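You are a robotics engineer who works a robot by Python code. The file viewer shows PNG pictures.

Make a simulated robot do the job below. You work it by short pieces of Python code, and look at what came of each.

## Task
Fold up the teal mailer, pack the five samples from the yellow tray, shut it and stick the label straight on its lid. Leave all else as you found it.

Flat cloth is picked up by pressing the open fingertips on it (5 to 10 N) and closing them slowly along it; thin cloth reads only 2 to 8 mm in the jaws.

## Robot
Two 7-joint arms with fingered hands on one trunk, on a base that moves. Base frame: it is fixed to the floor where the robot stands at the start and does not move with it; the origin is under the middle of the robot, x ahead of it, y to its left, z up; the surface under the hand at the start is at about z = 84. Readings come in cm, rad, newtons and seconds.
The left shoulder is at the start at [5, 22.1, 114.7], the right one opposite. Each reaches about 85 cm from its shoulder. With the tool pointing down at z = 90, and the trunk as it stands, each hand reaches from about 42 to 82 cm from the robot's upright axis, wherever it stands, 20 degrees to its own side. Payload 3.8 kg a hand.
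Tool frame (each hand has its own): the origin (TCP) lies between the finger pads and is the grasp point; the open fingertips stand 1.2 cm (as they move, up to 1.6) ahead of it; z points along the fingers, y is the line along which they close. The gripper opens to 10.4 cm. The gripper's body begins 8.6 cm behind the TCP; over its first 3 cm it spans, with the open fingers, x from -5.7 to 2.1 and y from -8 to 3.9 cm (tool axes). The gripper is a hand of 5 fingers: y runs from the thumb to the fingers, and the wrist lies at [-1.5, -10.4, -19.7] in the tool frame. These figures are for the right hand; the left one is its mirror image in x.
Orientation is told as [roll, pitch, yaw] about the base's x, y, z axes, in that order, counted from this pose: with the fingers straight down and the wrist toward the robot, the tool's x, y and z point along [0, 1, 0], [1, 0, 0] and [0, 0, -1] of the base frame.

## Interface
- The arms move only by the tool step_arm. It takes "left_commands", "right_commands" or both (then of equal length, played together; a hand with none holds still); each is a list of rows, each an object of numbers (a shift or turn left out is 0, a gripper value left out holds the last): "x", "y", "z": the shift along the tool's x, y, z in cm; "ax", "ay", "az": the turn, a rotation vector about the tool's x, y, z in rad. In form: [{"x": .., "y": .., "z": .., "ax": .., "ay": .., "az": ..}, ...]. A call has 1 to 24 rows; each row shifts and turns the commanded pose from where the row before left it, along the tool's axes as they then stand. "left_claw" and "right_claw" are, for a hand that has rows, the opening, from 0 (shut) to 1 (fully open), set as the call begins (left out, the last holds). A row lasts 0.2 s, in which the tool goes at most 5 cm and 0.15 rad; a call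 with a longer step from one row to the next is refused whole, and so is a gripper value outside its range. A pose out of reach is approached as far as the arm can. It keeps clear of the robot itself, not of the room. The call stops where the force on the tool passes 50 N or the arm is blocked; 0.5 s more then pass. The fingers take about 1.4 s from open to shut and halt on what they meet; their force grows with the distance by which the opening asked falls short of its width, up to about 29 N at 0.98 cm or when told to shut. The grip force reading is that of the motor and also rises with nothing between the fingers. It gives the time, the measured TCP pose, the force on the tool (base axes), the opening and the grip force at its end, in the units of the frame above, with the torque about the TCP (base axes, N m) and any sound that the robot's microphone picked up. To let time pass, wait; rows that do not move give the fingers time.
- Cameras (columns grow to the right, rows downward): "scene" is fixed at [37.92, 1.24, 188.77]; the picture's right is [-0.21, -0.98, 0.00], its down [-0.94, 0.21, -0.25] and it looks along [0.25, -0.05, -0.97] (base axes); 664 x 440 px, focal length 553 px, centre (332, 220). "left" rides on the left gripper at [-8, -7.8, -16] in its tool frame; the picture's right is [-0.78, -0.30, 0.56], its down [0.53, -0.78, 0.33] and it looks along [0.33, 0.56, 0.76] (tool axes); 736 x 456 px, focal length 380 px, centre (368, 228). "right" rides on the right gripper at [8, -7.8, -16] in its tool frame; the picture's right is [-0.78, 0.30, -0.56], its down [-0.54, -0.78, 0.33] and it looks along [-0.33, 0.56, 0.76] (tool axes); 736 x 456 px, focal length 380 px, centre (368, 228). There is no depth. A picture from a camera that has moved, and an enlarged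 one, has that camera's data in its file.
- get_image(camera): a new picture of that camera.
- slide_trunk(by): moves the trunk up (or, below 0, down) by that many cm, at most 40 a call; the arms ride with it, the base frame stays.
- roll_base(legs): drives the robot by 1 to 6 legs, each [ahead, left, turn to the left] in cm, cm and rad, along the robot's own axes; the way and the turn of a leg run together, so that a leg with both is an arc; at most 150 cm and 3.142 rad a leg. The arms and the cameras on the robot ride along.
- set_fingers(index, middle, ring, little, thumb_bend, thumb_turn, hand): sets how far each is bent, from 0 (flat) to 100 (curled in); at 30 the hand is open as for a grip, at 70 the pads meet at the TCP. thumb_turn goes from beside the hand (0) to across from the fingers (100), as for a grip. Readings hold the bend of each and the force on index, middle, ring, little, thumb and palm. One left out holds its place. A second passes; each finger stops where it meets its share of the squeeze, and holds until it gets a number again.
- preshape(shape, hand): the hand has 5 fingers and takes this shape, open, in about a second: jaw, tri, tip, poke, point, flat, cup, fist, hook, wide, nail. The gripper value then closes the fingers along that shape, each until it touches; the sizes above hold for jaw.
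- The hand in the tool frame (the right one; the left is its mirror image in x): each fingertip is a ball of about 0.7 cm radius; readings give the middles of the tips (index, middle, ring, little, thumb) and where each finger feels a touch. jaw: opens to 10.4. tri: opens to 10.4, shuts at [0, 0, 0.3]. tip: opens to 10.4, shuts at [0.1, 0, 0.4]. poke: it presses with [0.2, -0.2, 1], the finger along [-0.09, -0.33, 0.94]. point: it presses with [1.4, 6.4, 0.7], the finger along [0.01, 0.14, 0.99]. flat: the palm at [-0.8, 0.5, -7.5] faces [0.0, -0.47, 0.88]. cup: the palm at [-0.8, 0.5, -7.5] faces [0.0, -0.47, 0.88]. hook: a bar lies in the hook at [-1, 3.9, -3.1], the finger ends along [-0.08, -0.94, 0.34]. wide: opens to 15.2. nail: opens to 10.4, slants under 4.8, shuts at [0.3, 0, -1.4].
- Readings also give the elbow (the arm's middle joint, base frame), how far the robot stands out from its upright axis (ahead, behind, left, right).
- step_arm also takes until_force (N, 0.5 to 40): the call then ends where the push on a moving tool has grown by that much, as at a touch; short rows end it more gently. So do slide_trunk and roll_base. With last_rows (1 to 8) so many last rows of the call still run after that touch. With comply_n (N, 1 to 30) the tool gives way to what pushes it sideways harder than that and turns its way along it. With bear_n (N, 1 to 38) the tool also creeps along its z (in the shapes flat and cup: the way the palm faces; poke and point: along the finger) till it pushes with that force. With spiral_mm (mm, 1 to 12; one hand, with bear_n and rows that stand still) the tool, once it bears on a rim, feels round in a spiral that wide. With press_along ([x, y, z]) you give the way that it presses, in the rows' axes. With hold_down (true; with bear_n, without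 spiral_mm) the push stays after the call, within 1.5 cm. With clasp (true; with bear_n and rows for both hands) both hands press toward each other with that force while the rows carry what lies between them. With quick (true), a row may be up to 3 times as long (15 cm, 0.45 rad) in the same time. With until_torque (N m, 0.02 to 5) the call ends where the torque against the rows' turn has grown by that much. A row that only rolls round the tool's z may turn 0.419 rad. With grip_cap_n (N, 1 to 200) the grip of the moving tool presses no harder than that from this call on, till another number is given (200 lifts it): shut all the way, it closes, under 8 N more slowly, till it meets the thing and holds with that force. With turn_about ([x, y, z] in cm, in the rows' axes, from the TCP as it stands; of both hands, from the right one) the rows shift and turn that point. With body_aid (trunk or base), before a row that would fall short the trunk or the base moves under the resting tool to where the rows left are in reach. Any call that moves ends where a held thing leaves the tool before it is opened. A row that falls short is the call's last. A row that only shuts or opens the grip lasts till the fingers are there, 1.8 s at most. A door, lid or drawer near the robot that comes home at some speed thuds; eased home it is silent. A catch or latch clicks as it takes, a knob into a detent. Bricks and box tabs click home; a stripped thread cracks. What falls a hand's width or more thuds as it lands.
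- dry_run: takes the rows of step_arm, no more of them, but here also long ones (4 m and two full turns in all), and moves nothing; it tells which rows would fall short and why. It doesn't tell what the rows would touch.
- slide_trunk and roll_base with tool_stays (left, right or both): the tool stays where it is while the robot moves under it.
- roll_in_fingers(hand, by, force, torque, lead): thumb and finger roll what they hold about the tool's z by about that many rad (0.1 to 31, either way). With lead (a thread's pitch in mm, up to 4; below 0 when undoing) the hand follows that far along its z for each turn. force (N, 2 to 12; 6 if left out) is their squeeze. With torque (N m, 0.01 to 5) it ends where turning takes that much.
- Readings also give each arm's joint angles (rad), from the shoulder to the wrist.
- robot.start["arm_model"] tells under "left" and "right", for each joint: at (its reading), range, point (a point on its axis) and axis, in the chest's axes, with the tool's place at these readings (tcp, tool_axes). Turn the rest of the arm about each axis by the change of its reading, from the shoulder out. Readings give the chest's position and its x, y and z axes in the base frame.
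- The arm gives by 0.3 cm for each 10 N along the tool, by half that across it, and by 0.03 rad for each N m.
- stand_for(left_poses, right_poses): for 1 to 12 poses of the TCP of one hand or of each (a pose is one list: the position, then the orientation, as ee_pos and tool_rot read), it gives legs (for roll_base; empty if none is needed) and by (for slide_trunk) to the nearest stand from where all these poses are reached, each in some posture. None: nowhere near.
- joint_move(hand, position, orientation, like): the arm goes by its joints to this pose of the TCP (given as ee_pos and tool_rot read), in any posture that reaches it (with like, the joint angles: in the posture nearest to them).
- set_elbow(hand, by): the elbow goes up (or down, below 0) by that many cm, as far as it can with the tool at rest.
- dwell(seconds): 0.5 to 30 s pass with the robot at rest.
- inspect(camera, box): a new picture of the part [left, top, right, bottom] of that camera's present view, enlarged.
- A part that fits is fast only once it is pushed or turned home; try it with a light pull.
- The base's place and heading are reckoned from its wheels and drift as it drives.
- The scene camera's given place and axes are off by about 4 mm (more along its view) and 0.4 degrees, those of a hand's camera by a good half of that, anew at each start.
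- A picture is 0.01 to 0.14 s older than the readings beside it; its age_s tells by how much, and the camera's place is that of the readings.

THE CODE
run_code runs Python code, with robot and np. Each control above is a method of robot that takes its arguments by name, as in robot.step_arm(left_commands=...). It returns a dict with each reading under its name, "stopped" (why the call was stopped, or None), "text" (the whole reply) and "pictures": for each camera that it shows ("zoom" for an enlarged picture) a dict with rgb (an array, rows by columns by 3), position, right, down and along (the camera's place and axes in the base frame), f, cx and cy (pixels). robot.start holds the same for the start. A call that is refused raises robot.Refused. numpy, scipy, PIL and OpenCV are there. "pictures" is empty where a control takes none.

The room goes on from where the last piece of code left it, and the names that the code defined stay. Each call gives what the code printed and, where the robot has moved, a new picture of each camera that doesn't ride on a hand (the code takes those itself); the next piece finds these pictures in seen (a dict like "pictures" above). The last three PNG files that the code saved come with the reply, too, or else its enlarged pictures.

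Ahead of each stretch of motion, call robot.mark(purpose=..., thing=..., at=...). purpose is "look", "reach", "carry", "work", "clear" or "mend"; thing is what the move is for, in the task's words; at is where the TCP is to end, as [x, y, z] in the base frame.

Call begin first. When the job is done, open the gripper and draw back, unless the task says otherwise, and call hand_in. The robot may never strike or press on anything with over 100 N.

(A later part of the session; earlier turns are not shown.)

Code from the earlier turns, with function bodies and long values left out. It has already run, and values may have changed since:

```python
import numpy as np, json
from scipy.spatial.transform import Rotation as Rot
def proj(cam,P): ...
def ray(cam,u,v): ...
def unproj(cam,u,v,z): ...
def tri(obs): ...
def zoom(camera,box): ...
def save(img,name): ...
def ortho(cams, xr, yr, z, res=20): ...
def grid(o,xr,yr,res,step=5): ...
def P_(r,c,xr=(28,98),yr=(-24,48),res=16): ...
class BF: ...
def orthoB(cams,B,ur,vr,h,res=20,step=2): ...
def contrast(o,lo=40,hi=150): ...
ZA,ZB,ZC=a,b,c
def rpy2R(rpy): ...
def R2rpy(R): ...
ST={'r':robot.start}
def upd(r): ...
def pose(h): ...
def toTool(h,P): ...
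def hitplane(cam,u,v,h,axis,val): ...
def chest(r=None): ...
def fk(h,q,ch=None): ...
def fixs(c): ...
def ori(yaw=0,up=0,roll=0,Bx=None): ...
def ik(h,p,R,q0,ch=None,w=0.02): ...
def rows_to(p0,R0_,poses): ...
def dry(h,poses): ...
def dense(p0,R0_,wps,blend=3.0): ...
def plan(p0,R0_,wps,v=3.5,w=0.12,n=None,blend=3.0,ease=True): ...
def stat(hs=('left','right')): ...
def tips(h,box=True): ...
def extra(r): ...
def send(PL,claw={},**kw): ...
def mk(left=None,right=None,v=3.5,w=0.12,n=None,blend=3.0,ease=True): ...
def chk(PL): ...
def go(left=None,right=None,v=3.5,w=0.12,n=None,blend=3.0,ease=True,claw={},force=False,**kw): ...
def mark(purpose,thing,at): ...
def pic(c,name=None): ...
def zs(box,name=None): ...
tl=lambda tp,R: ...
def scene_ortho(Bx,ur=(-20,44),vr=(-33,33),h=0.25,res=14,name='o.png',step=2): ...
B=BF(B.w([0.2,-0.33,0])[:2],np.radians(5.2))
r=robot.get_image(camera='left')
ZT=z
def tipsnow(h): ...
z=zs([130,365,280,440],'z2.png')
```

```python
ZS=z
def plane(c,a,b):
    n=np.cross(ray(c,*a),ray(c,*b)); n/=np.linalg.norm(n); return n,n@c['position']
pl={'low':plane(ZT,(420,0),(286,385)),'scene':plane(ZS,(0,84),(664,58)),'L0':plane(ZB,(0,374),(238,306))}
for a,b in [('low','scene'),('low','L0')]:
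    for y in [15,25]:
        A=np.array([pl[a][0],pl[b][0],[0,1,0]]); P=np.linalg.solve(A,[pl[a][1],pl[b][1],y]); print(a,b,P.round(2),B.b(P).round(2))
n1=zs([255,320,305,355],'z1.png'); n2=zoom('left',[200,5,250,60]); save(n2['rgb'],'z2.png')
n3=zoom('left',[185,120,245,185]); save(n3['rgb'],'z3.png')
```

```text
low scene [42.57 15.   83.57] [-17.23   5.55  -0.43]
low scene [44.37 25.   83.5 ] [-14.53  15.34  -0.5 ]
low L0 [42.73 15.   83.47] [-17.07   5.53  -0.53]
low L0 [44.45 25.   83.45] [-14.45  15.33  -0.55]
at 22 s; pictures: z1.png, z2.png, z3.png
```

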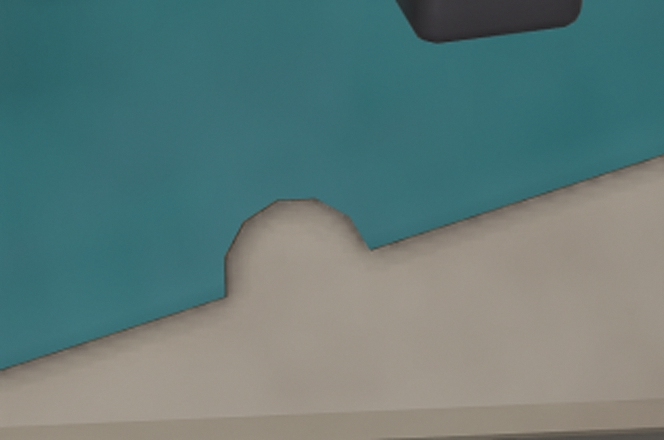

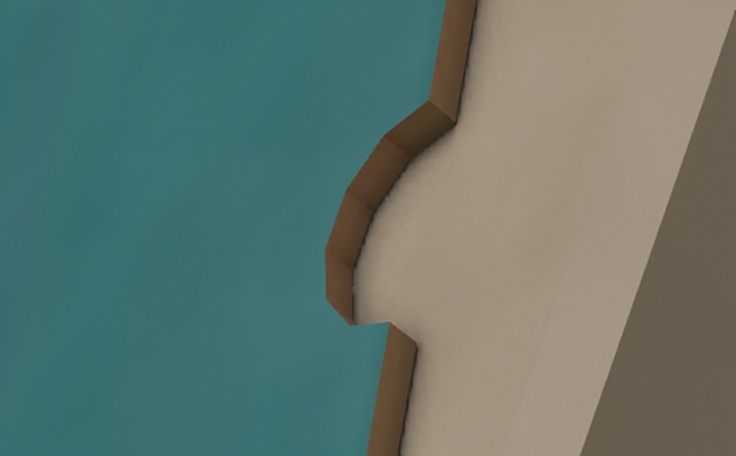

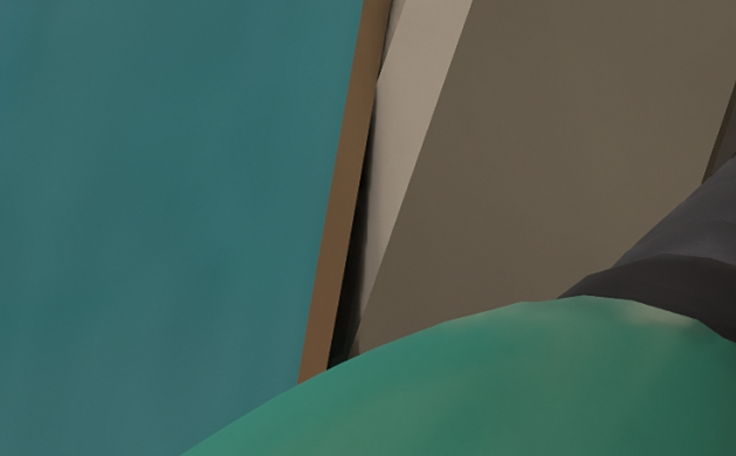

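```python
IDX={'left':np.array([-1.14,9.71,-2.5]),'right':np.array([1.14,9.71,-2.5])}
def at(h,pb,R,pt=None,Bx=None):
    pt=IDX[h] if pt is None else np.asarray(pt,float)
    return ((Bx or B).w(pb)-R@pt,R)
RL=ori(-25,-10)
Rp=ori(52,0.8); p,R=pose('right'); pp=B.w([1.8,-4,1.55])
Lw=[at('left',[-21,16,-2.0],ori(-35,-10)),at('left',[-17.5,17.4,-2.3],RL),at('left',[-15.4,17.0,-2.2],RL)]
mark('reach','teal mailer',Lw[-1][0])
go(left=Lw,right=[(p+[0,0,1.2],R),(pp+[0,0,0.8],Rp),(pp,Rp)],v=2.5,w=0.09,blend=1.5)
p,R=pose('right'); send({'right':[(p,R)]*5},bear_n=6,hold_down=True)
stat(); print(tips('left').round(2)); print(tips('right').round(2))
pic('left','l.png'); zs([120,300,330,440],'z1.png')
```

```text
> right_touch: [-, [-0.77, 6.17, 1.12], -, -, -]
  > left joints allow a turn about the tool's z of: [3.491, -1.92]
  > right joints allow a turn about the tool's z of: [1.745, -0.524]
left n 9 err [ 0.01  0.04 -0.02] 0.006
right n 9 err [-0.09 -0.08 -0.19] 0.003
  > left_mean force: [-0.11, 0.12, -0.03]
  > right_mean force: [-0.06, -1.32, 5.12]
  > right_touch: [-, [-0.75, 6.19, 1.06], -, -, [-0.03, -5.98, 0.77]]
  > right joints allow a turn about the tool's z of: [1.745, -0.524]
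right n 5 err [-0.01  0.1  -0.17] 0.006
L tcp [34.32 31.07 80.99] box [-23.99  22.3   -3.01] rpy [  0.2  10.1 -19.8] F [0.3, 0.0, 0.6] w 3.89 ff [0.0, 0.1, 0.0, 0.0, 0.0, 0.0] q [-0.27, 0.52, 0.36, 2.36, 0.76, -1.53, -0.18]
R tcp [62.28  7.24 85.19] box [ 1.7  -3.97  1.19] rpy [-0.2 -1.  57. ] F [0.5, -0.5, 6.0] w 10.29 ff [0.0, 3.0, 0.1, 0.0, 1.4, 0.1] q [1.31, 0.15, -1.17, 1.02, 1.21, -0.98, -0.26]
[[-15.51  17.04  -2.26]
 [-23.87  23.25   1.99]
 [-23.42  24.64   2.56]
 [-22.68  26.22   3.07]
 [-19.9   16.02   0.56]]
[[ 4.76  0.94  0.97]
 [ 6.22 -0.01  0.94]
 [ 7.58 -0.99  1.32]
 [ 8.55 -2.19  3.21]
 [-1.99 -8.63  0.86]]
at 26 s; pictures: scene, l.png, z1.png
```

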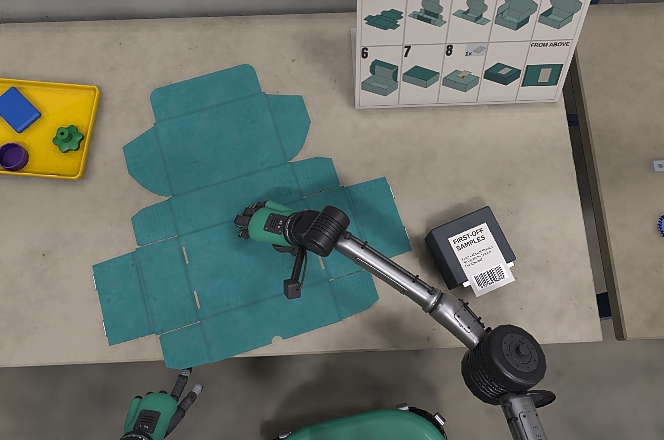

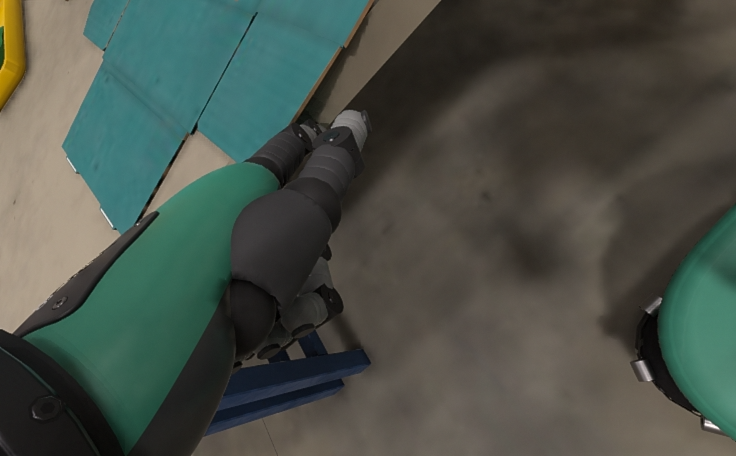

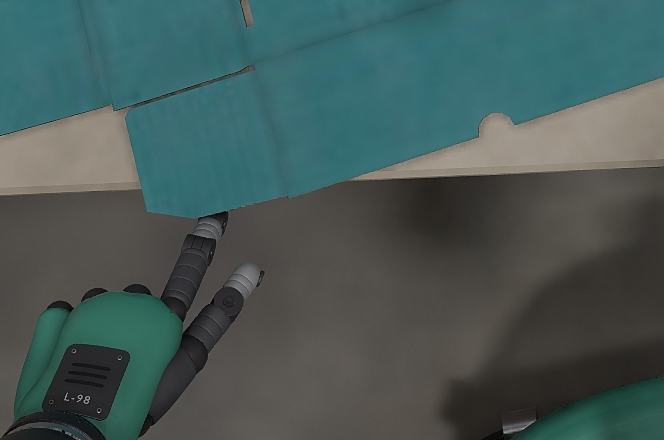

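```python
Lw=[at('left',[-15.3,16.8,1.15],RL),at('left',[-14.7,13.5,1.15],RL),at('left',[-14.4,9.0,1.5],RL)]
mark('work','teal mailer',Lw[-1][0])
go(left=Lw,v=1.0,blend=0.5)
stat(); print(tips('left').round(2)[0])
pic('left','l.png'); zs([120,270,370,440],'z1.png'); pic('right','r.png')
```

```text
> left_touch: [[-1.8, 6.71, -5.46], -, -, -, -]
  > right_touch: [-, [-0.9, 6.04, 1.21], -, -, [0.05, -5.99, 0.94]]
  > left joints allow a turn about the tool's z of: [3.665, -1.222]
left n 13 err [-0.    0.03 -0.  ] 0.007
L tcp [36.05 23.19 84.72] box [-22.98  14.29   0.72] rpy [ -0.1   9.6 -19.7] F [-0.1, 0.6, -0.3] w 3.82 ff [0.8, 0.1, 0.0, 0.0, 0.0, 0.0] q [-0.04, 0.55, 0.08, 2.44, 0.64, -1.68, 0.08]
R tcp [62.37  7.1  85.35] box [ 1.78 -4.12  1.35] rpy [-0.2 -1.3 57. ] F [0.8, -1.0, 5.5] w 10.37 ff [0.1, 5.4, 0.0, 0.0, 0.5, 0.1] q [1.31, 0.15, -1.17, 1.02, 1.22, -0.98, -0.27]
[-14.82   9.21   1.16]
at 29 s; pictures: scene, l.png, z1.png, r.png
```

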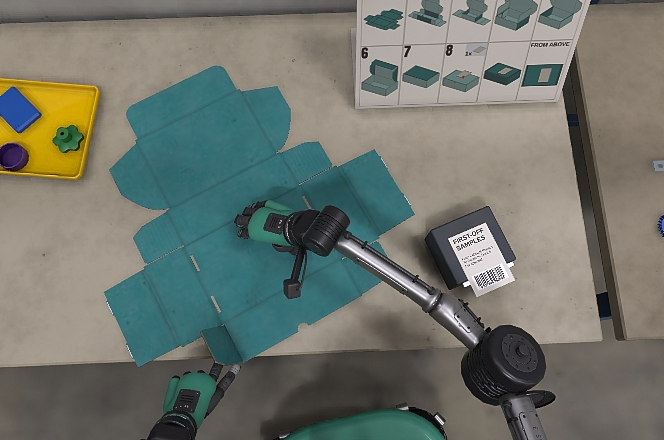

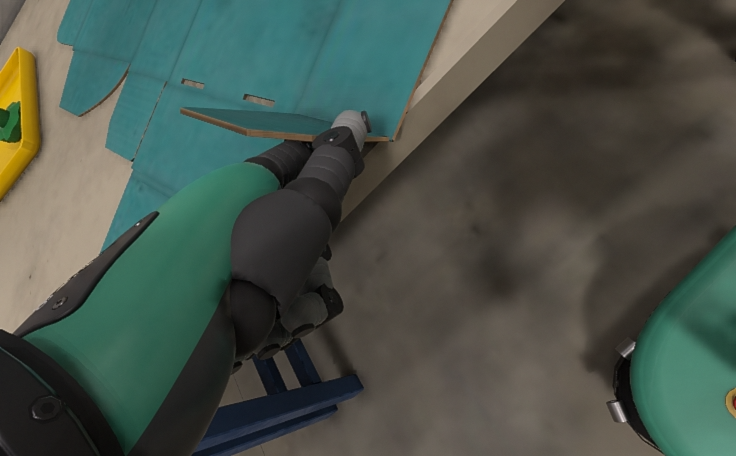

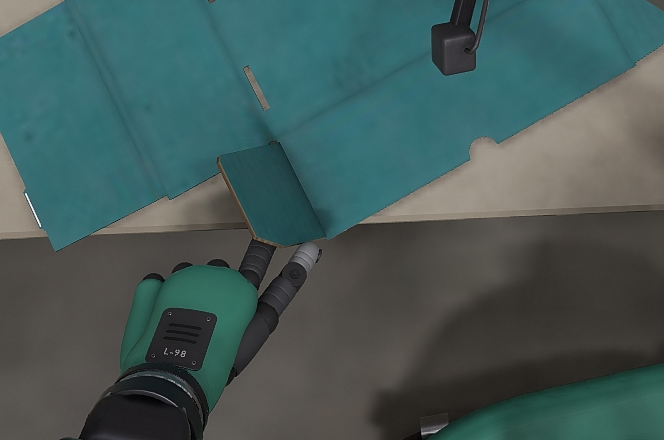

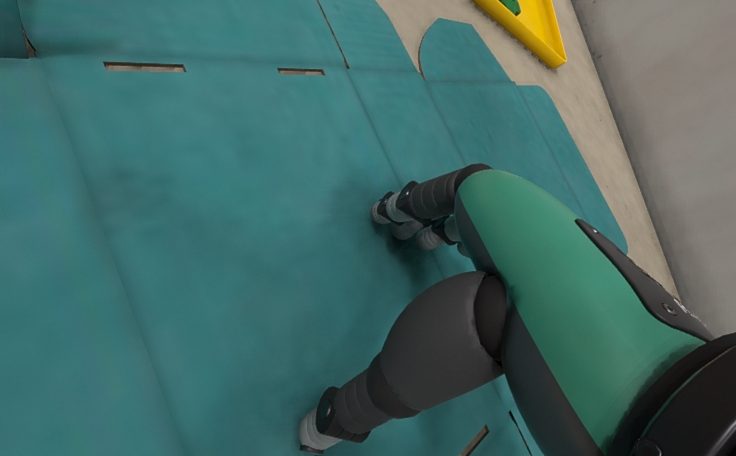

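```python
Bold=B
B=BF((60.3,9.6),np.radians(18))
T=scene_ortho(B,ur=(-22,44),vr=(-33,33),res=16)
z=zoom('left',[170,70,440,200]); save(z['rgb'],'z1.png'); ZE=z
```

```text
at 29 s; pictures: o.png, z1.png
```

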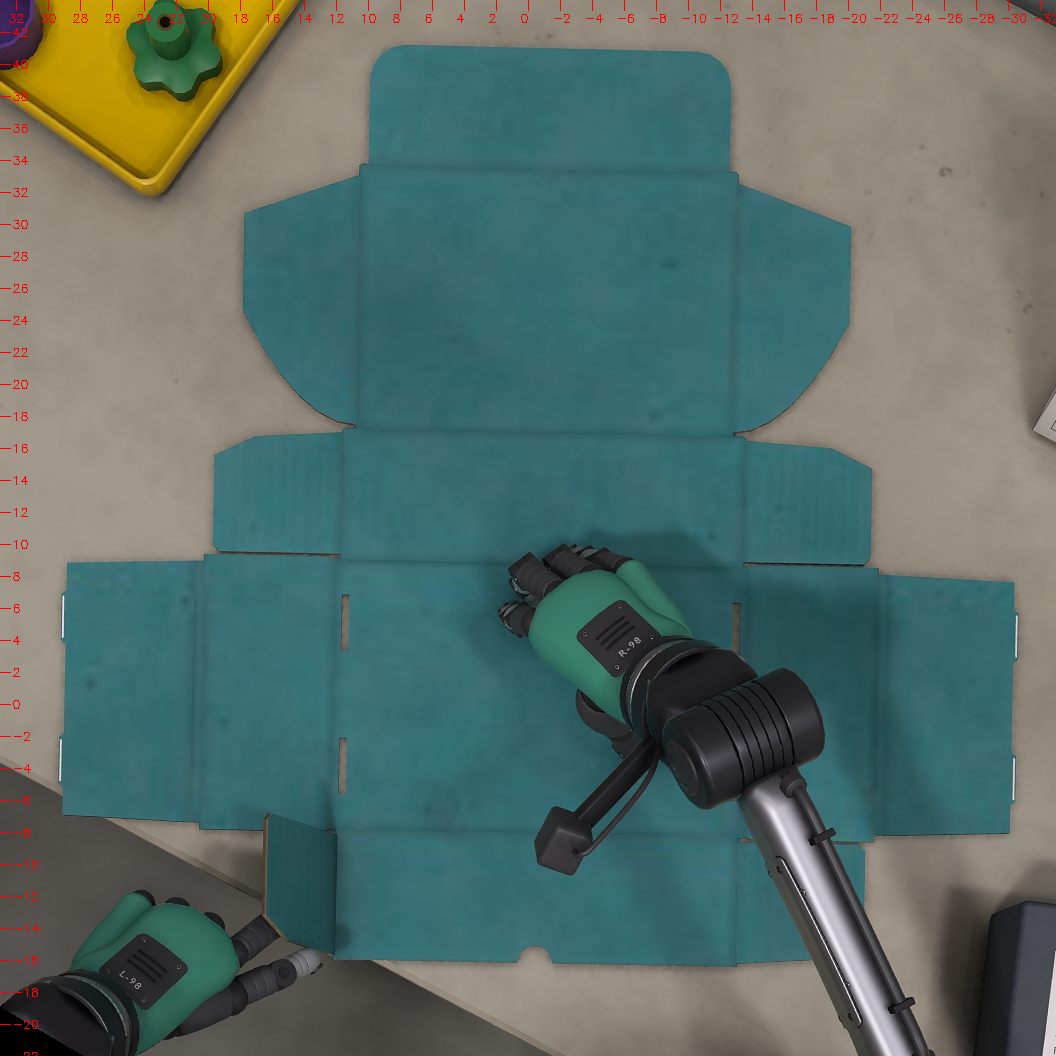

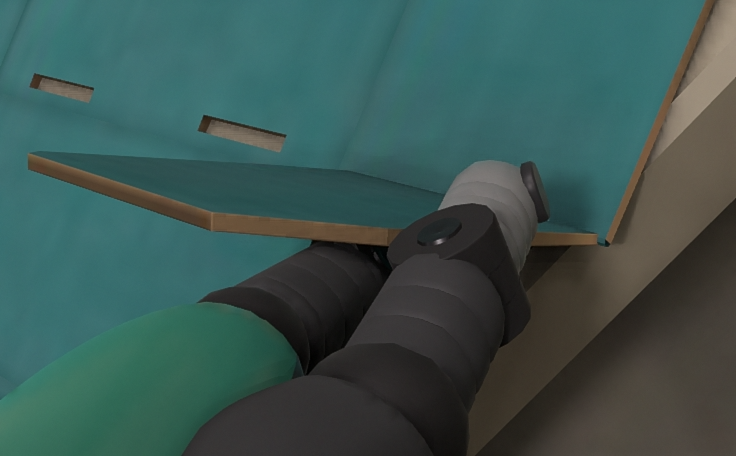

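```python
B=BF(B.w([0.35,-0.85,0])[:2],np.radians(16.75)); print(B.c)
r=ST['r']; print(r['left_bend'],r['left_fingertips'],r['left_finger forces'])
print('now',toTool('left',tipsnow('left')).round(2)[[0,4]], B.b(tipsnow('left')).round(2)[[0,4]])
print('R',B.b(tipsnow('right')).round(2))
print('touch',B.b(pose('left')[1]@np.array([-1.8,6.71,-5.46])+pose('left')[0]).round(2))
for uv in [(608,243),(598,234),(712,0)]: print(B.b(unproj(ZE,*uv,84.3)).round(2),B.b(unproj(ZE,*uv,84.05)).round(2))
for uv in [(736,85),(470,456)]: print('side bottom?',B.b(unproj(ZE,*uv,80.5)).round(2))
for uv in [(736,30),(650,153)]: print('chamfer low',B.b(unproj(ZE,*uv,83.65)).round(2))
o=orthoB(T,B,(-22,0),(0,32),0.25,res=32,step=1); save(o,'o.png')
```

```text
[60.89553423  8.89975791 84.        ]
[3.0, 95.0, 95.0, 95.0, 34.0, 16.0] [[-1.18, 9.33, -2.03], [0.93, -1.17, -4.87], [2.38, -1.45, -5.39], [4.13, -1.53, -5.89], [-3.95, 5.63, -4.65]] [0.8, 0.1, 0.0, 0.0, 0.0, 0.0]
now [[-1.25  9.32 -2.07]
 [-4.04  5.79 -4.71]] [[-12.75  14.18   1.2 ]
 [-16.85  13.74   4.4 ]]
R [[ 4.84  2.2   0.7 ]
 [ 6.05  1.    0.6 ]
 [ 7.1  -0.36  1.  ]
 [ 7.96 -1.67  2.9 ]
 [-3.77 -5.96  0.7 ]]
touch [-14.68  14.93   4.98]
[-16.59  12.77   0.3 ] [-16.42  12.7    0.05]
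[-16.28  12.65   0.3 ] [-16.1   12.58   0.05]
[-16.57   7.42   0.3 ] [-16.4    7.28   0.05]
side bottom? [-15.61   7.3   -3.5 ]
side bottom? [-12.73  18.    -3.5 ]
chamfer low [-16.97   7.63  -0.35]
chamfer low [-16.23  10.53  -0.35]
at 29 s; pictures: scene, o.png
```

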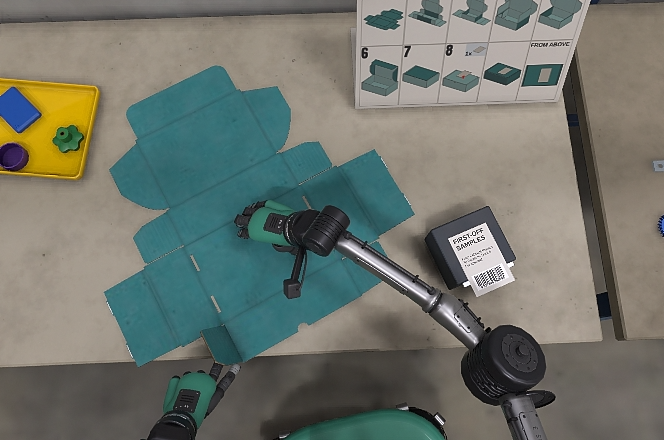

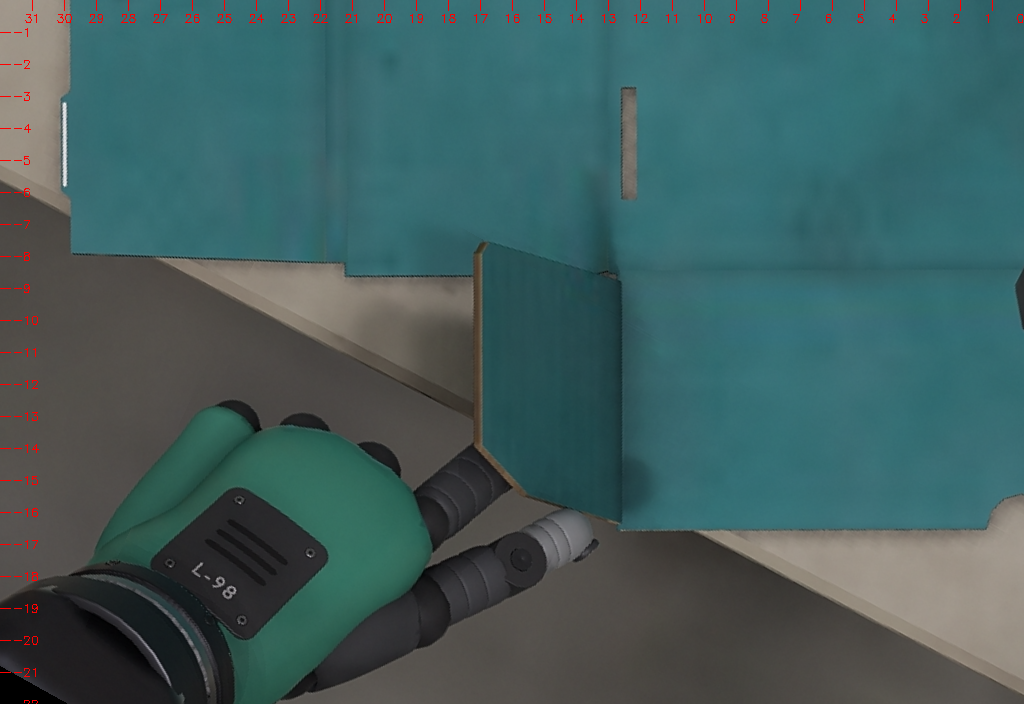

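```python
p,R=pose('right'); mid=np.array([-1.08,5.9,1.1])
R2=R@Rot.from_rotvec([-np.radians(1.6),0,0]).as_matrix(); p2=p+R@mid-R2@mid
print('thumb drop',(p2+R2@[0,-6,0.9]-(p+R@[0,-6,0.9])).round(2))
mark('work','teal mailer',p2)
send({'right':plan(p,R,[(p2,R2)],n=2)+[(p2,R2)]*3},bear_n=10,hold_down=True)
p,R=pose('left'); Rg=ori(-90,25)
Lw=[(p+B.d([-2.5,3.5,1.0]),R),(p+B.d([-4,5,7.0]),ori(-50,0)),(B.w([-13.9,20.5,14]),Rg)]
mark('reach','teal mailer',B.w([-13.9,15.5,4.8]))
go(left=Lw,v=3,blend=2)
r=upd(robot.preshape(shape='tip',hand='left'))
stat(); print(r['left_fingertips'])
T=scene_ortho(B,ur=(-22,12),vr=(-15,32),res=24,step=1); KL=pic('left','l.png'); KR=pic('right','r.png')
```

```text
thumb drop [ 0.    0.01 -0.33]
  > left_mean force: [-0.56, 2.33, -0.52]
  > left_touch: [[-2.12, 8.81, -3.93], -, -, -, -]
  > right_mean force: [0.88, -0.28, 9.56]
  > right_touch: [-, [-0.88, 6.19, 1.17], -, -, [-0.07, -6.03, 0.75]]
  > right joints allow a turn about the tool's z of: [1.92, -0.524]
right n 5 err [-0.02  0.22  0.06] 0.014
DRY: left hand would fall short: row 2, 3, 4 (row 2: joint 4 at its end (1 is at the shoulder); short by 1.1 cm and 0.0 rad; another posture of the arm reaches the last pose; with body_aid the robot looks for a place from which the rows are in reach)
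Traceback (most recent call last):
  File "code26", line 10, in <module>
    go(left=Lw,v=3,blend=2)
    ~~^^^^^^^^^^^^^^^^^^^^^
  File "code14", line 58, in go
    if not chk(PL) and not force: raise RuntimeError('not reachable')
                                  ^^^^^^^^^^^^^^^^^^^^^^^^^^^^^^^^^^^
RuntimeError: not reachable
at 31 s; pictures: scene
```

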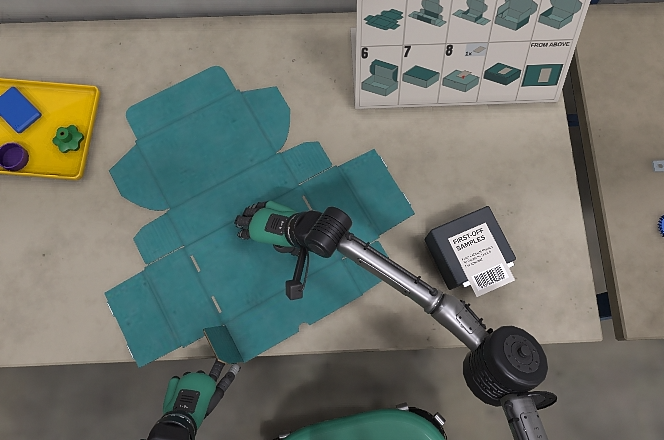

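```python
p,R=pose('left'); t0=tips('left')[0]
Lw=[at('left',t0+[-0.8,4.0,0.6],ori(-48,-8)),at('left',t0+[-1.5,7.0,6.0],ori(-68,2)),(B.w([-13.9,20.5,14]),Rg)]
go(left=Lw,v=3,blend=2)
r=upd(robot.preshape(shape='tip',hand='left'))
stat(); print(r['left_fingertips'])
T=scene_ortho(B,ur=(-22,12),vr=(-15,32),res=24,step=1); KL=pic('left','l.png'); KR=pic('right','r.png')
```

```text
> right_touch: [-, [-0.84, 6.2, 1.14], -, -, [0.37, -6.39, 0.76]]
  > left joints allow a turn about the tool's z of: [2.443, -3.316]
left n 11 err [-0.01 -0.17 -0.06] 0.005
L tcp [41.74 24.21 98.1 ] box [-13.93  20.18  14.1 ] rpy [  0.2 -25.1 -73.3] F [-0.1, 0.5, -1.2] w 9.29 ff [0.0, 0.0, 0.1, 0.0, 0.1, 0.0] q [0.29, 0.62, 0.33, 2.0, 1.71, -1.67, -0.84]
R tcp [62.31  6.96 85.19] box [ 0.8  -2.27  1.19] rpy [ 0.  -2.  57.2] F [0.2, -2.7, 11.0] w 9.68 ff [0.1, 3.7, 0.0, 0.0, 7.2, 0.1] q [1.3, 0.16, -1.16, 1.03, 1.22, -0.97, -0.28]
[[-0.09, 5.96, 0.06], [0.87, -0.41, -4.69], [2.51, -0.8, -5.52], [3.7, -0.91, -6.1], [-0.9, -5.3, 0.42]]
at 36 s; pictures: scene, o.png, l.png, r.png
```

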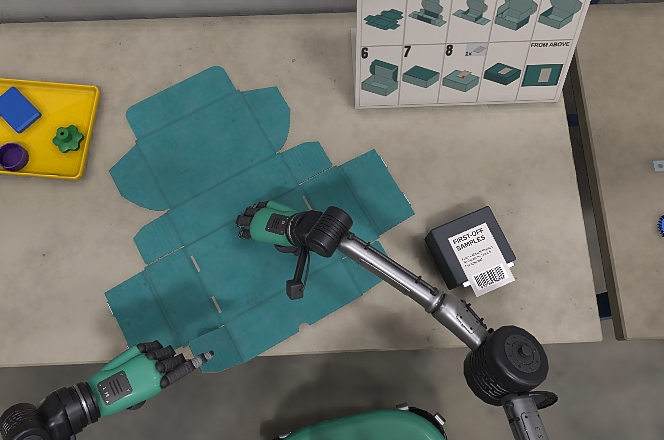

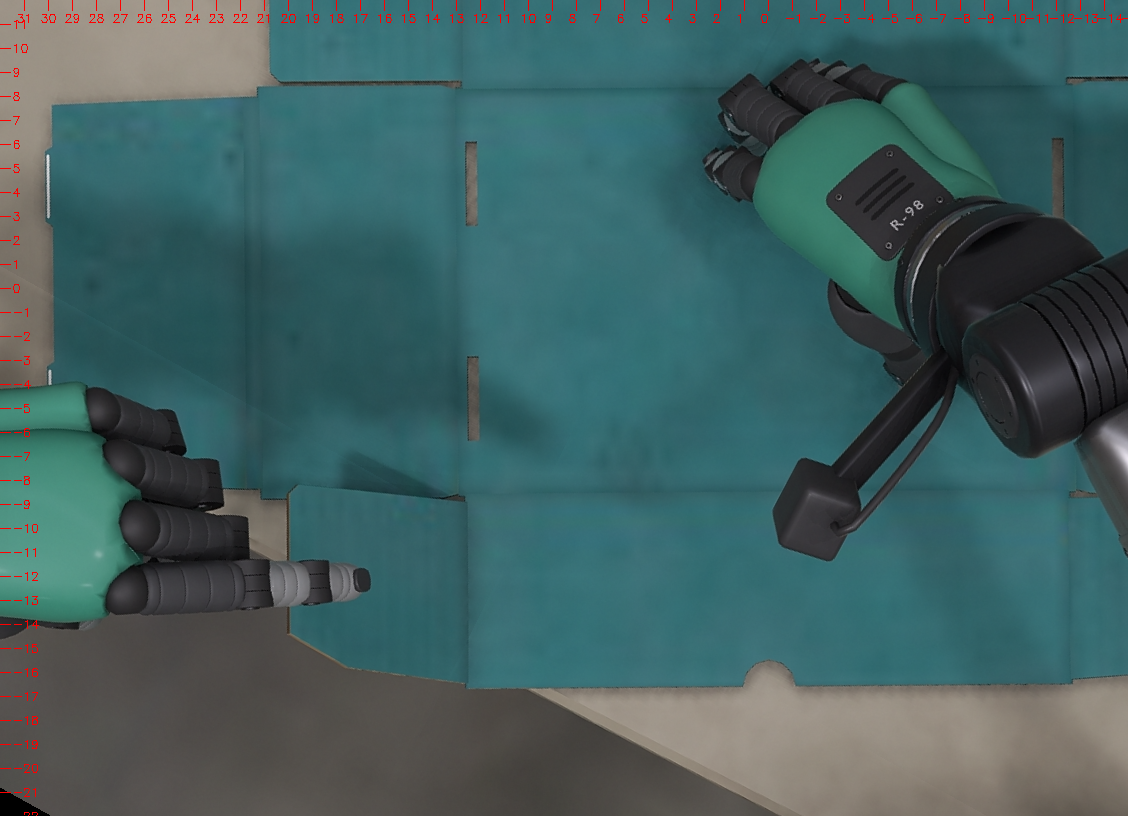

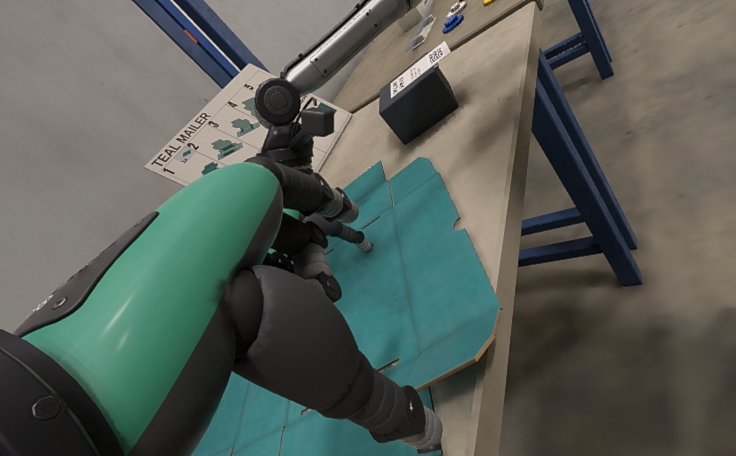

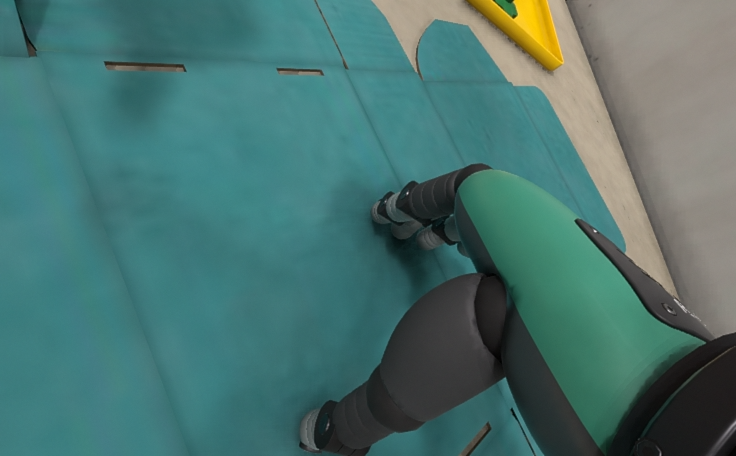

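```python
B=BF(B.w([-0.05,0.08,0])[:2],np.radians(17.1))
def ear_geom(th,al,a,b,side=1,front=True):
    th,al=np.radians(th),np.radians(al); s=-1 if front else 1
    eb=np.array([s*np.cos(th),0,np.sin(th)]); en=np.array([-s*np.sin(th),0,np.cos(th)]); ev=np.array([0,side,0.])
    ea=np.cos(al)*ev+np.sin(al)*en; n=-np.sin(al)*ev+np.cos(al)*en
    return np.array([s*8.4,side*12.6,0.2])+b*eb+a*ea,n,ea,eb
def frame_yz(y,zpref):
    y=np.asarray(y,float); y=y/np.linalg.norm(y); z=np.asarray(zpref,float); z=z-y*(z@y); z/=np.linalg.norm(z)
    return B.R@np.stack([np.cross(y,z),y,z],1)
def earpose(th,al,roll,a=6.2,b=5.2):
    P,n,ea,eb=ear_geom(th,al,a,b); R=frame_yz(n,[np.sin(np.radians(roll)),0,-np.cos(np.radians(roll))])
    return (B.w(P)-R@np.array([0,0,0.35]),R)
G=earpose(0,60,18)
ARC=[earpose(th,al,ro) for th,al,ro in [(10,61,17),(20,63,15),(30,66,13),(40,70,11),(50,74,9),(60,78,7),(70,83,5),(80,88,2),(87,95,0),(88,104,0),(88,114,0),(88,123,0)]]
print(B.b(G[0]),dry('left',[G]+ARC))
mark('reach','teal mailer',G[0])
go(left=[(G[0]-G[1][:,2]*4,G[1]),G],v=2.0,blend=2)
stat(); print(B.b(tipsnow('left')).round(2)); KL=pic('left','l.png')
p,R=pose('left'); mark('work','teal mailer',p)
r=send({'left':[(p,R)]*2},claw={'left':0},grip_cap_n=10)
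stat(); print(B.b(tipsnow('left')).round(2)); KL=pic('left','l2.png'); zs([120,270,370,440],'z1.png')
```

```text
[-13.72294634  15.86384764   5.85314994] every row is in reach
  > right_touch: [-, [-0.92, 6.16, 1.07], -, -, [0.4, -6.52, 0.69]]
  > left joints allow a turn about the tool's z of: [2.967, -0.873]
left n 7 err [-0.09  0.21 -0.23] 0.002
L tcp [42.95 20.3  89.62] box [-13.75  16.09   5.62] rpy [ 20.6 -29.9 -73. ] F [0.3, 0.0, 0.6] w 9.69 ff [0.0, 0.0, 0.0, 0.0, 0.0, 0.0] q [-0.05, 0.34, 0.35, 2.19, 1.43, -1.33, -1.23]
R tcp [62.25  6.98 85.19] box [ 0.78 -2.31  1.19] rpy [ 0.1 -1.8 57.2] F [-0.8, -2.6, 9.2] w 9.43 ff [0.0, 2.8, 0.0, 0.1, 7.1, 0.0] q [1.3, 0.16, -1.16, 1.03, 1.22, -0.98, -0.27]
[[-13.74  10.86   8.5 ]
 [-14.46  18.72   9.7 ]
 [-13.25  19.6   10.6 ]
 [-12.41  20.28  11.5 ]
 [-13.6   21.17   2.6 ]]
  > left_mean force: [0.0, 0.22, -0.1]
  > left_touch: [[-0.46, -0.26, 0.35], -, -, -, [-0.09, -0.63, 0.18]]
  > right_mean force: [-1.35, -2.68, 10.36]
  > right_touch: [-, [-0.82, 6.21, 1.22], -, -, [0.36, -6.44, 0.67]]
  > left joints allow a turn about the tool's z of: [2.967, -0.873]
left n 2 err [ 0.04  0.02 -0.02] 0.0
L tcp [42.99 20.32 89.6 ] box [-13.71  16.1    5.6 ] rpy [ 20.6 -29.9 -73. ] F [1.4, -0.3, -0.2] w 0.51 ff [7.7, 0.1, 0.0, 0.0, 7.8, 0.0] q [-0.05, 0.34, 0.35, 2.19, 1.43, -1.33, -1.23]
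R tcp [62.26  7.01 85.19] box [ 0.8  -2.29  1.19] rpy [ 0.1 -1.8 57.2] F [-1.0, -2.6, 10.8] w 9.44 ff [0.1, 2.9, 0.0, 0.0, 7.5, 0.0] q [1.3, 0.16, -1.16, 1.03, 1.22, -0.97, -0.27]
[[-13.95  15.63   5.5 ]
 [-14.75  19.12  10.4 ]
 [-13.54  20.    11.3 ]
 [-12.67  20.47  12.1 ]
 [-13.66  16.9    5.  ]]
at 46 s; pictures: scene, l.png, l2.png, z1.png
```

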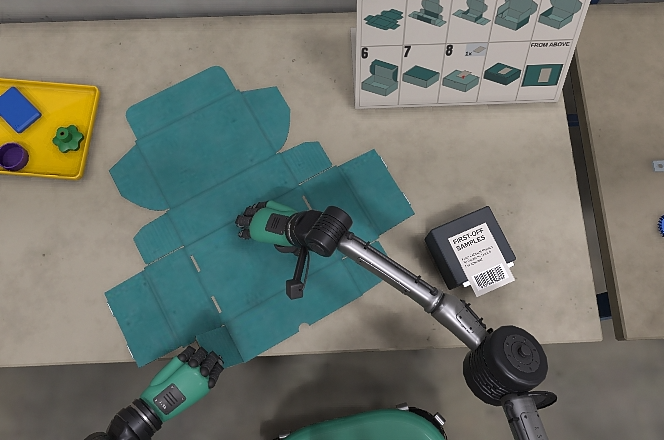

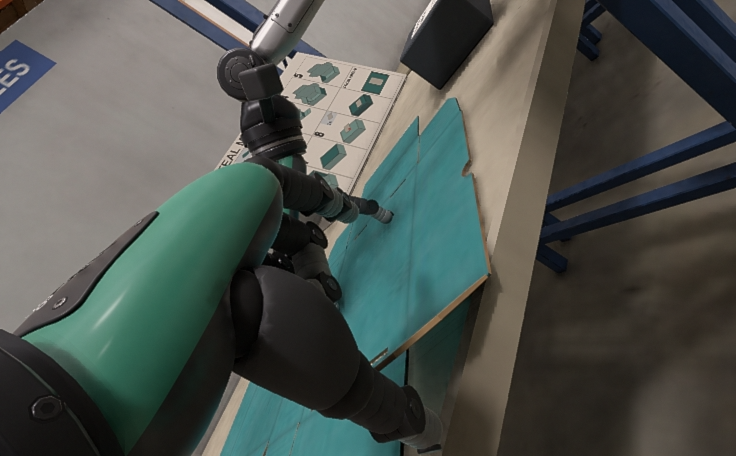

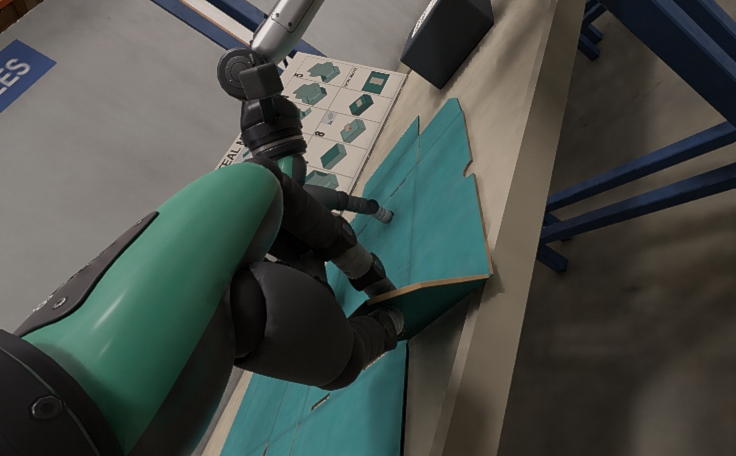

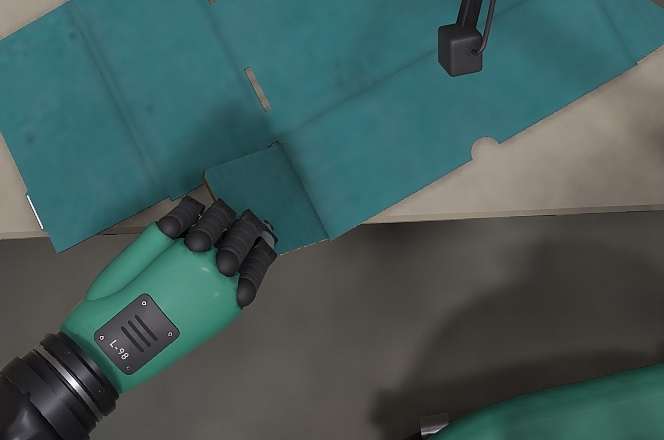

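```python
PP=np.array([-0.27,-0.45,0.27]); p,R=pose('left'); Q=B.b(p+R@PP); print(Q)
a0=np.hypot(Q[1]-12.6,Q[2]-0.2); b0=-8.4-Q[0]; al0=np.degrees(np.arctan2(Q[2]-0.2,Q[1]-12.6)); print(a0,b0,al0)
def earpose(th,al,roll,da=0):
    P,n,ea,eb=ear_geom(th,al,a0,b0); n=ear_geom(th,al+da,a0,b0)[1]; R=frame_yz(n,[np.sin(np.radians(roll)),0,-np.cos(np.radians(roll))])
    return (B.w(P)-R@PP,R)
ARC1=[earpose(th,al,ro,da) for th,al,ro,da in [(10,57,17,4),(20,61,15,2),(30,65,13,0),(40,70,11,0),(50,75,9,0)]]
mark('work','teal mailer',ARC1[-1][0])
go(left=ARC1,v=0.8,w=0.06,blend=1)
stat(); KL=pic('left','l.png'); zs([120,240,370,410],'z1.png'); pic('right','r.png')
```

```text
[-13.8636818   16.31694263   5.07413671]
6.129671376380169 5.463681797238344 52.671406792184406
  > left_touch: [[-0.08, -0.33, 0.21], -, -, -, [-0.19, -0.63, 0.33]]
  > right_touch: [-, [-0.65, 6.21, 1.1], -, -, [0.36, -5.92, 0.91]]
  > left joints allow a turn about the tool's z of: [2.793, -2.443]
left n 11 err [-0.06  0.17  0.17] 0.005
L tcp [49.93 20.29 92.74] box [-7.08 14.03  8.74] rpy [  8.7  -9.4 -61.4] F [-2.9, -0.1, -4.1] w 0.31 ff [8.0, 0.1, 0.1, 0.1, 9.1, 0.0] q [0.46, 0.52, 0.0, 2.0, 1.1, -1.55, -0.68]
R tcp [62.33  7.2  85.53] box [ 0.92 -2.13  1.53] rpy [-0.1 -1.9 57.2] F [3.5, 1.4, 10.6] w 9.19 ff [0.1, 2.1, 0.0, 0.1, 8.4, 0.0] q [1.3, 0.16, -1.16, 1.04, 1.22, -0.98, -0.27]
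at 49 s; pictures: scene, l.png, z1.png, r.png
```

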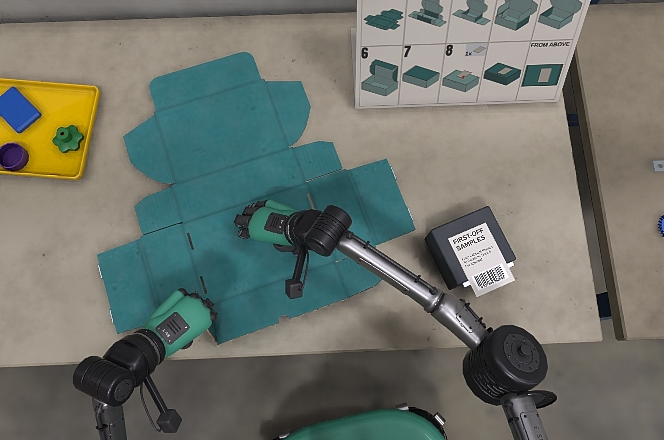

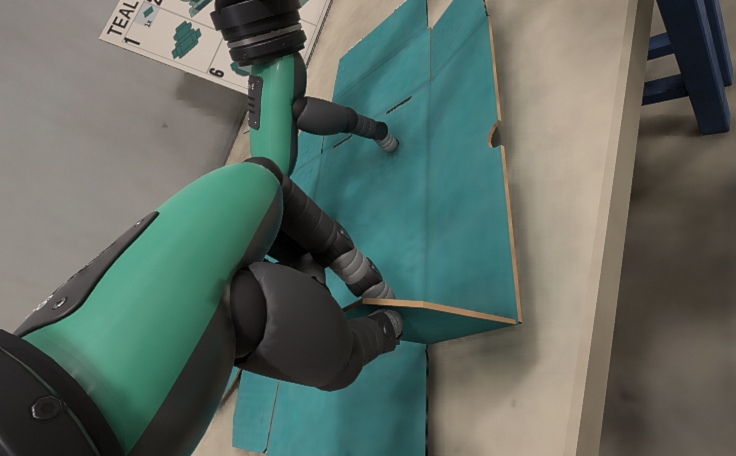

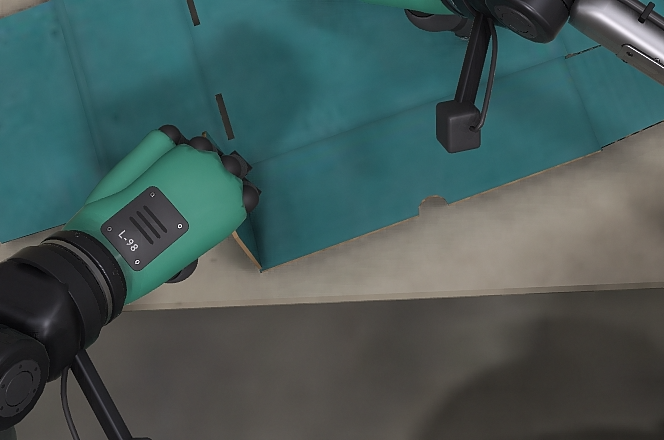

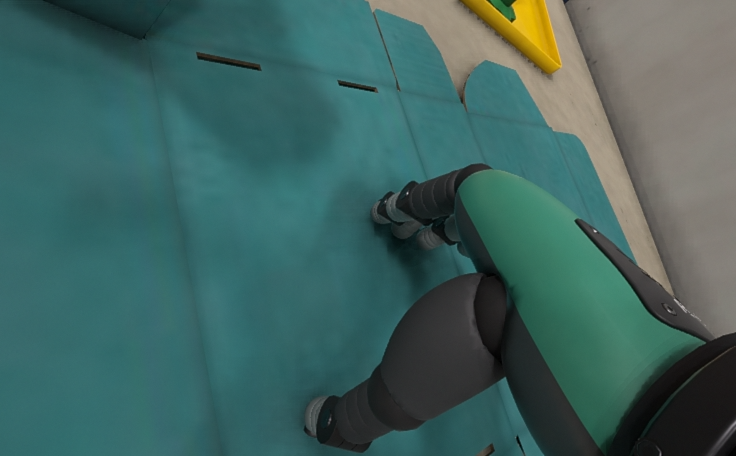

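```python
B=BF((63.0,9.5),np.radians(8))
T=scene_ortho(B,ur=(-22,44),vr=(-33,33),res=16)
KL=pic('left'); KR=pic('right'); KS=pic('scene')
save(np.hstack([orthoB([KL],B,(-22,22),(-22,22),0.25,12),orthoB([KR],B,(-22,22),(-22,22),0.25,12)]),'o2.png')
```

```text
at 54 s; pictures: o.png, o2.png
```

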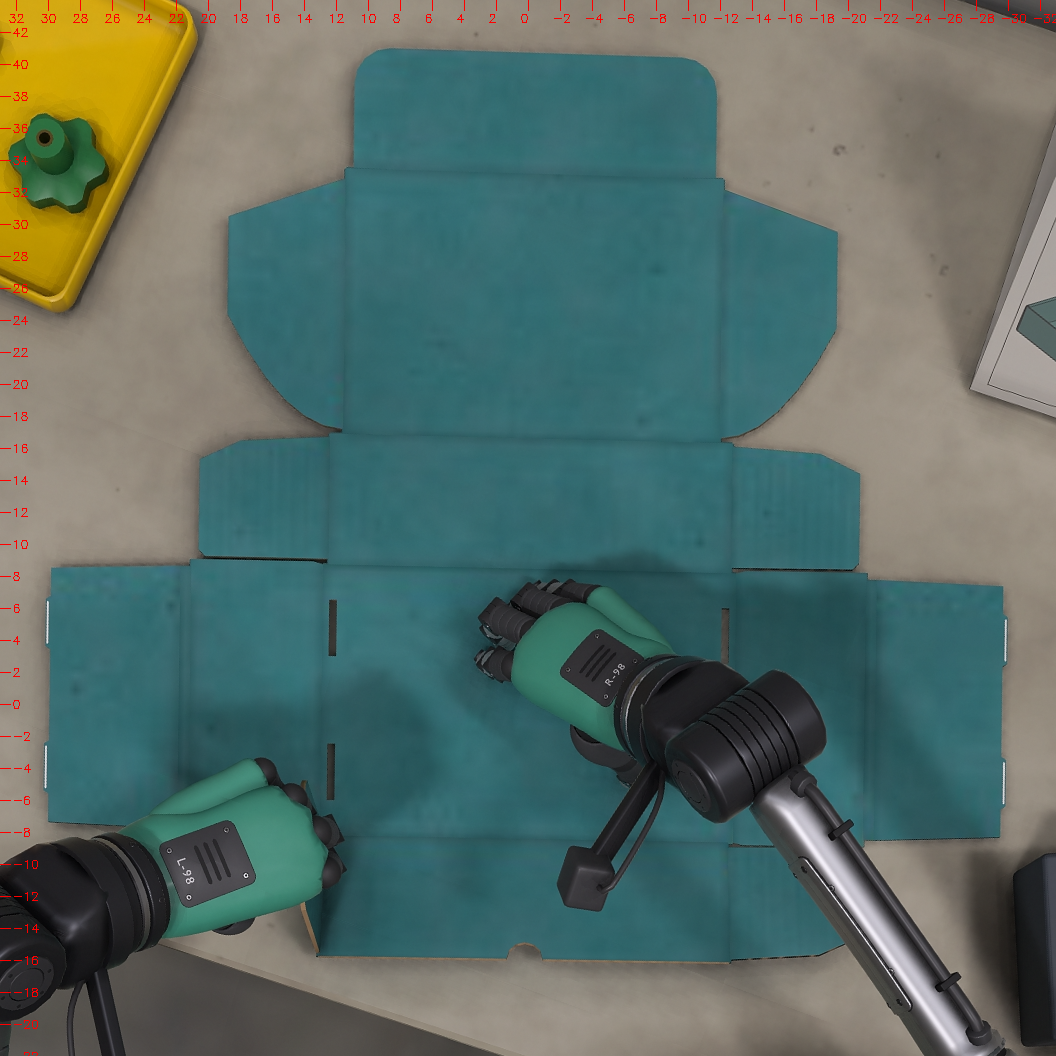

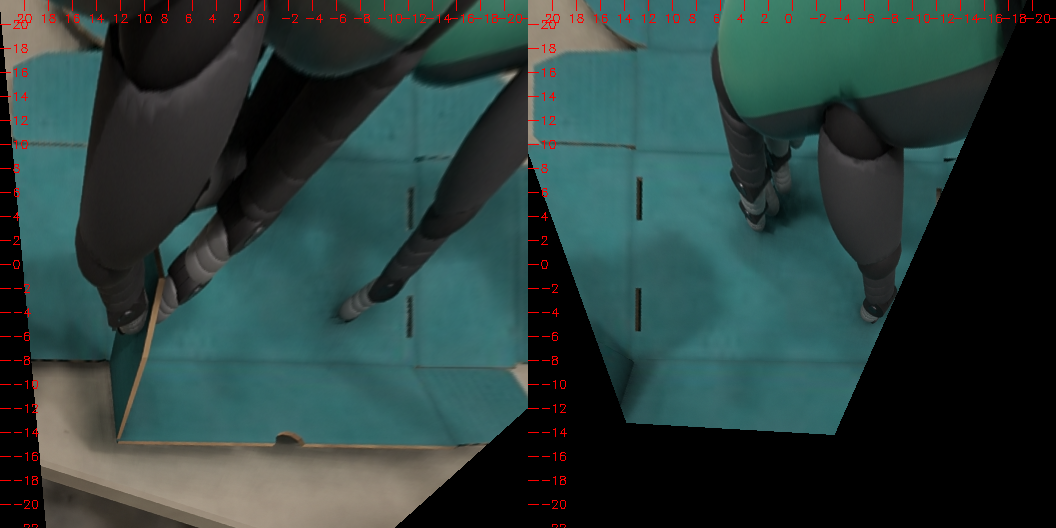

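```python
B=BF(B.w([0.0,-0.05,0])[:2],np.radians(6.6))
z=zoom('left',[340,270,540,360]); save(z['rgb'],'z1.png'); Z1=z
z2=zs([205,290,305,350],'z2.png')
p,R=pose('left'); print('pinch',B.b(p+R@np.array([-0.13,-0.48,0.27])).round(2)); print(B.b(tipsnow('right')).round(2))
```

```text
pinch [-11.99  12.63   8.38]
[[ 2.22  2.71  0.8 ]
 [ 3.61  1.65  0.7 ]
 [ 4.89  0.59  1.1 ]
 [ 5.87 -0.53  3.  ]
 [-4.56 -6.27  0.6 ]]
at 56 s; pictures: scene, z1.png, z2.png
```

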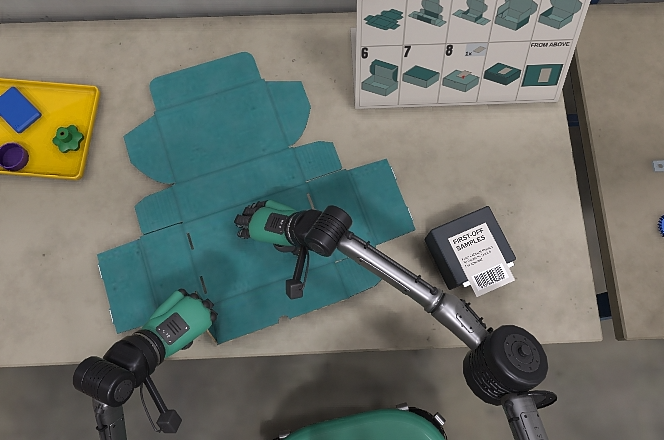

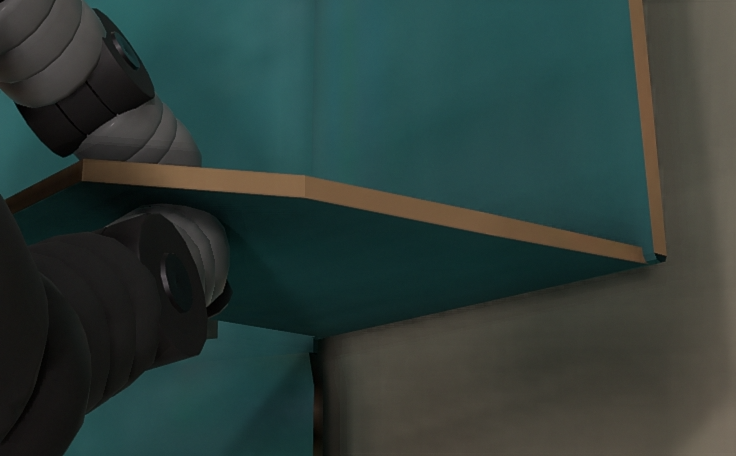

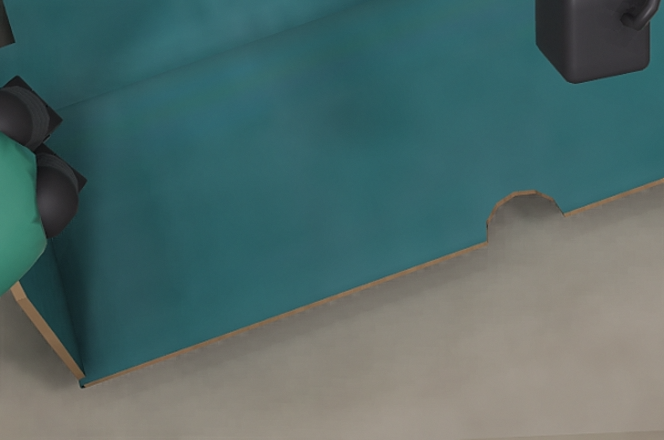

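```python
P1,e=tri([(Z1,658,257),(z2,83,384)]); print('wall corner',B.b(P1).round(2),e)
P2,e=tri([(Z1,305,187),(z2,17,297)]); print('chamfer start',B.b(P2).round(2),e)
def hitB(cam,u,v,axis,val):
    o=B.b(cam['position']); d=ray(cam,u,v)@B.R; return o+d*(val-o[axis])/d[axis]
for uv in [(658,257),(305,187),(82,170),(317,342)]: print(hitB(Z1,*uv,1,12.65).round(2))
```

```text
wall corner [-16.21  12.43   2.5 ] [0.06994561054340344, 0.06994561054342469]
chamfer start [-14.07  12.49   7.84] [0.07303088334805145, 0.07303088334804614]
[-16.46  12.65   3.18]
[-14.25  12.65   8.14]
[-12.18  12.65  10.08]
[-7.86 12.65 -0.43]
at 56 s; pictures: none, as the robot has not moved
```

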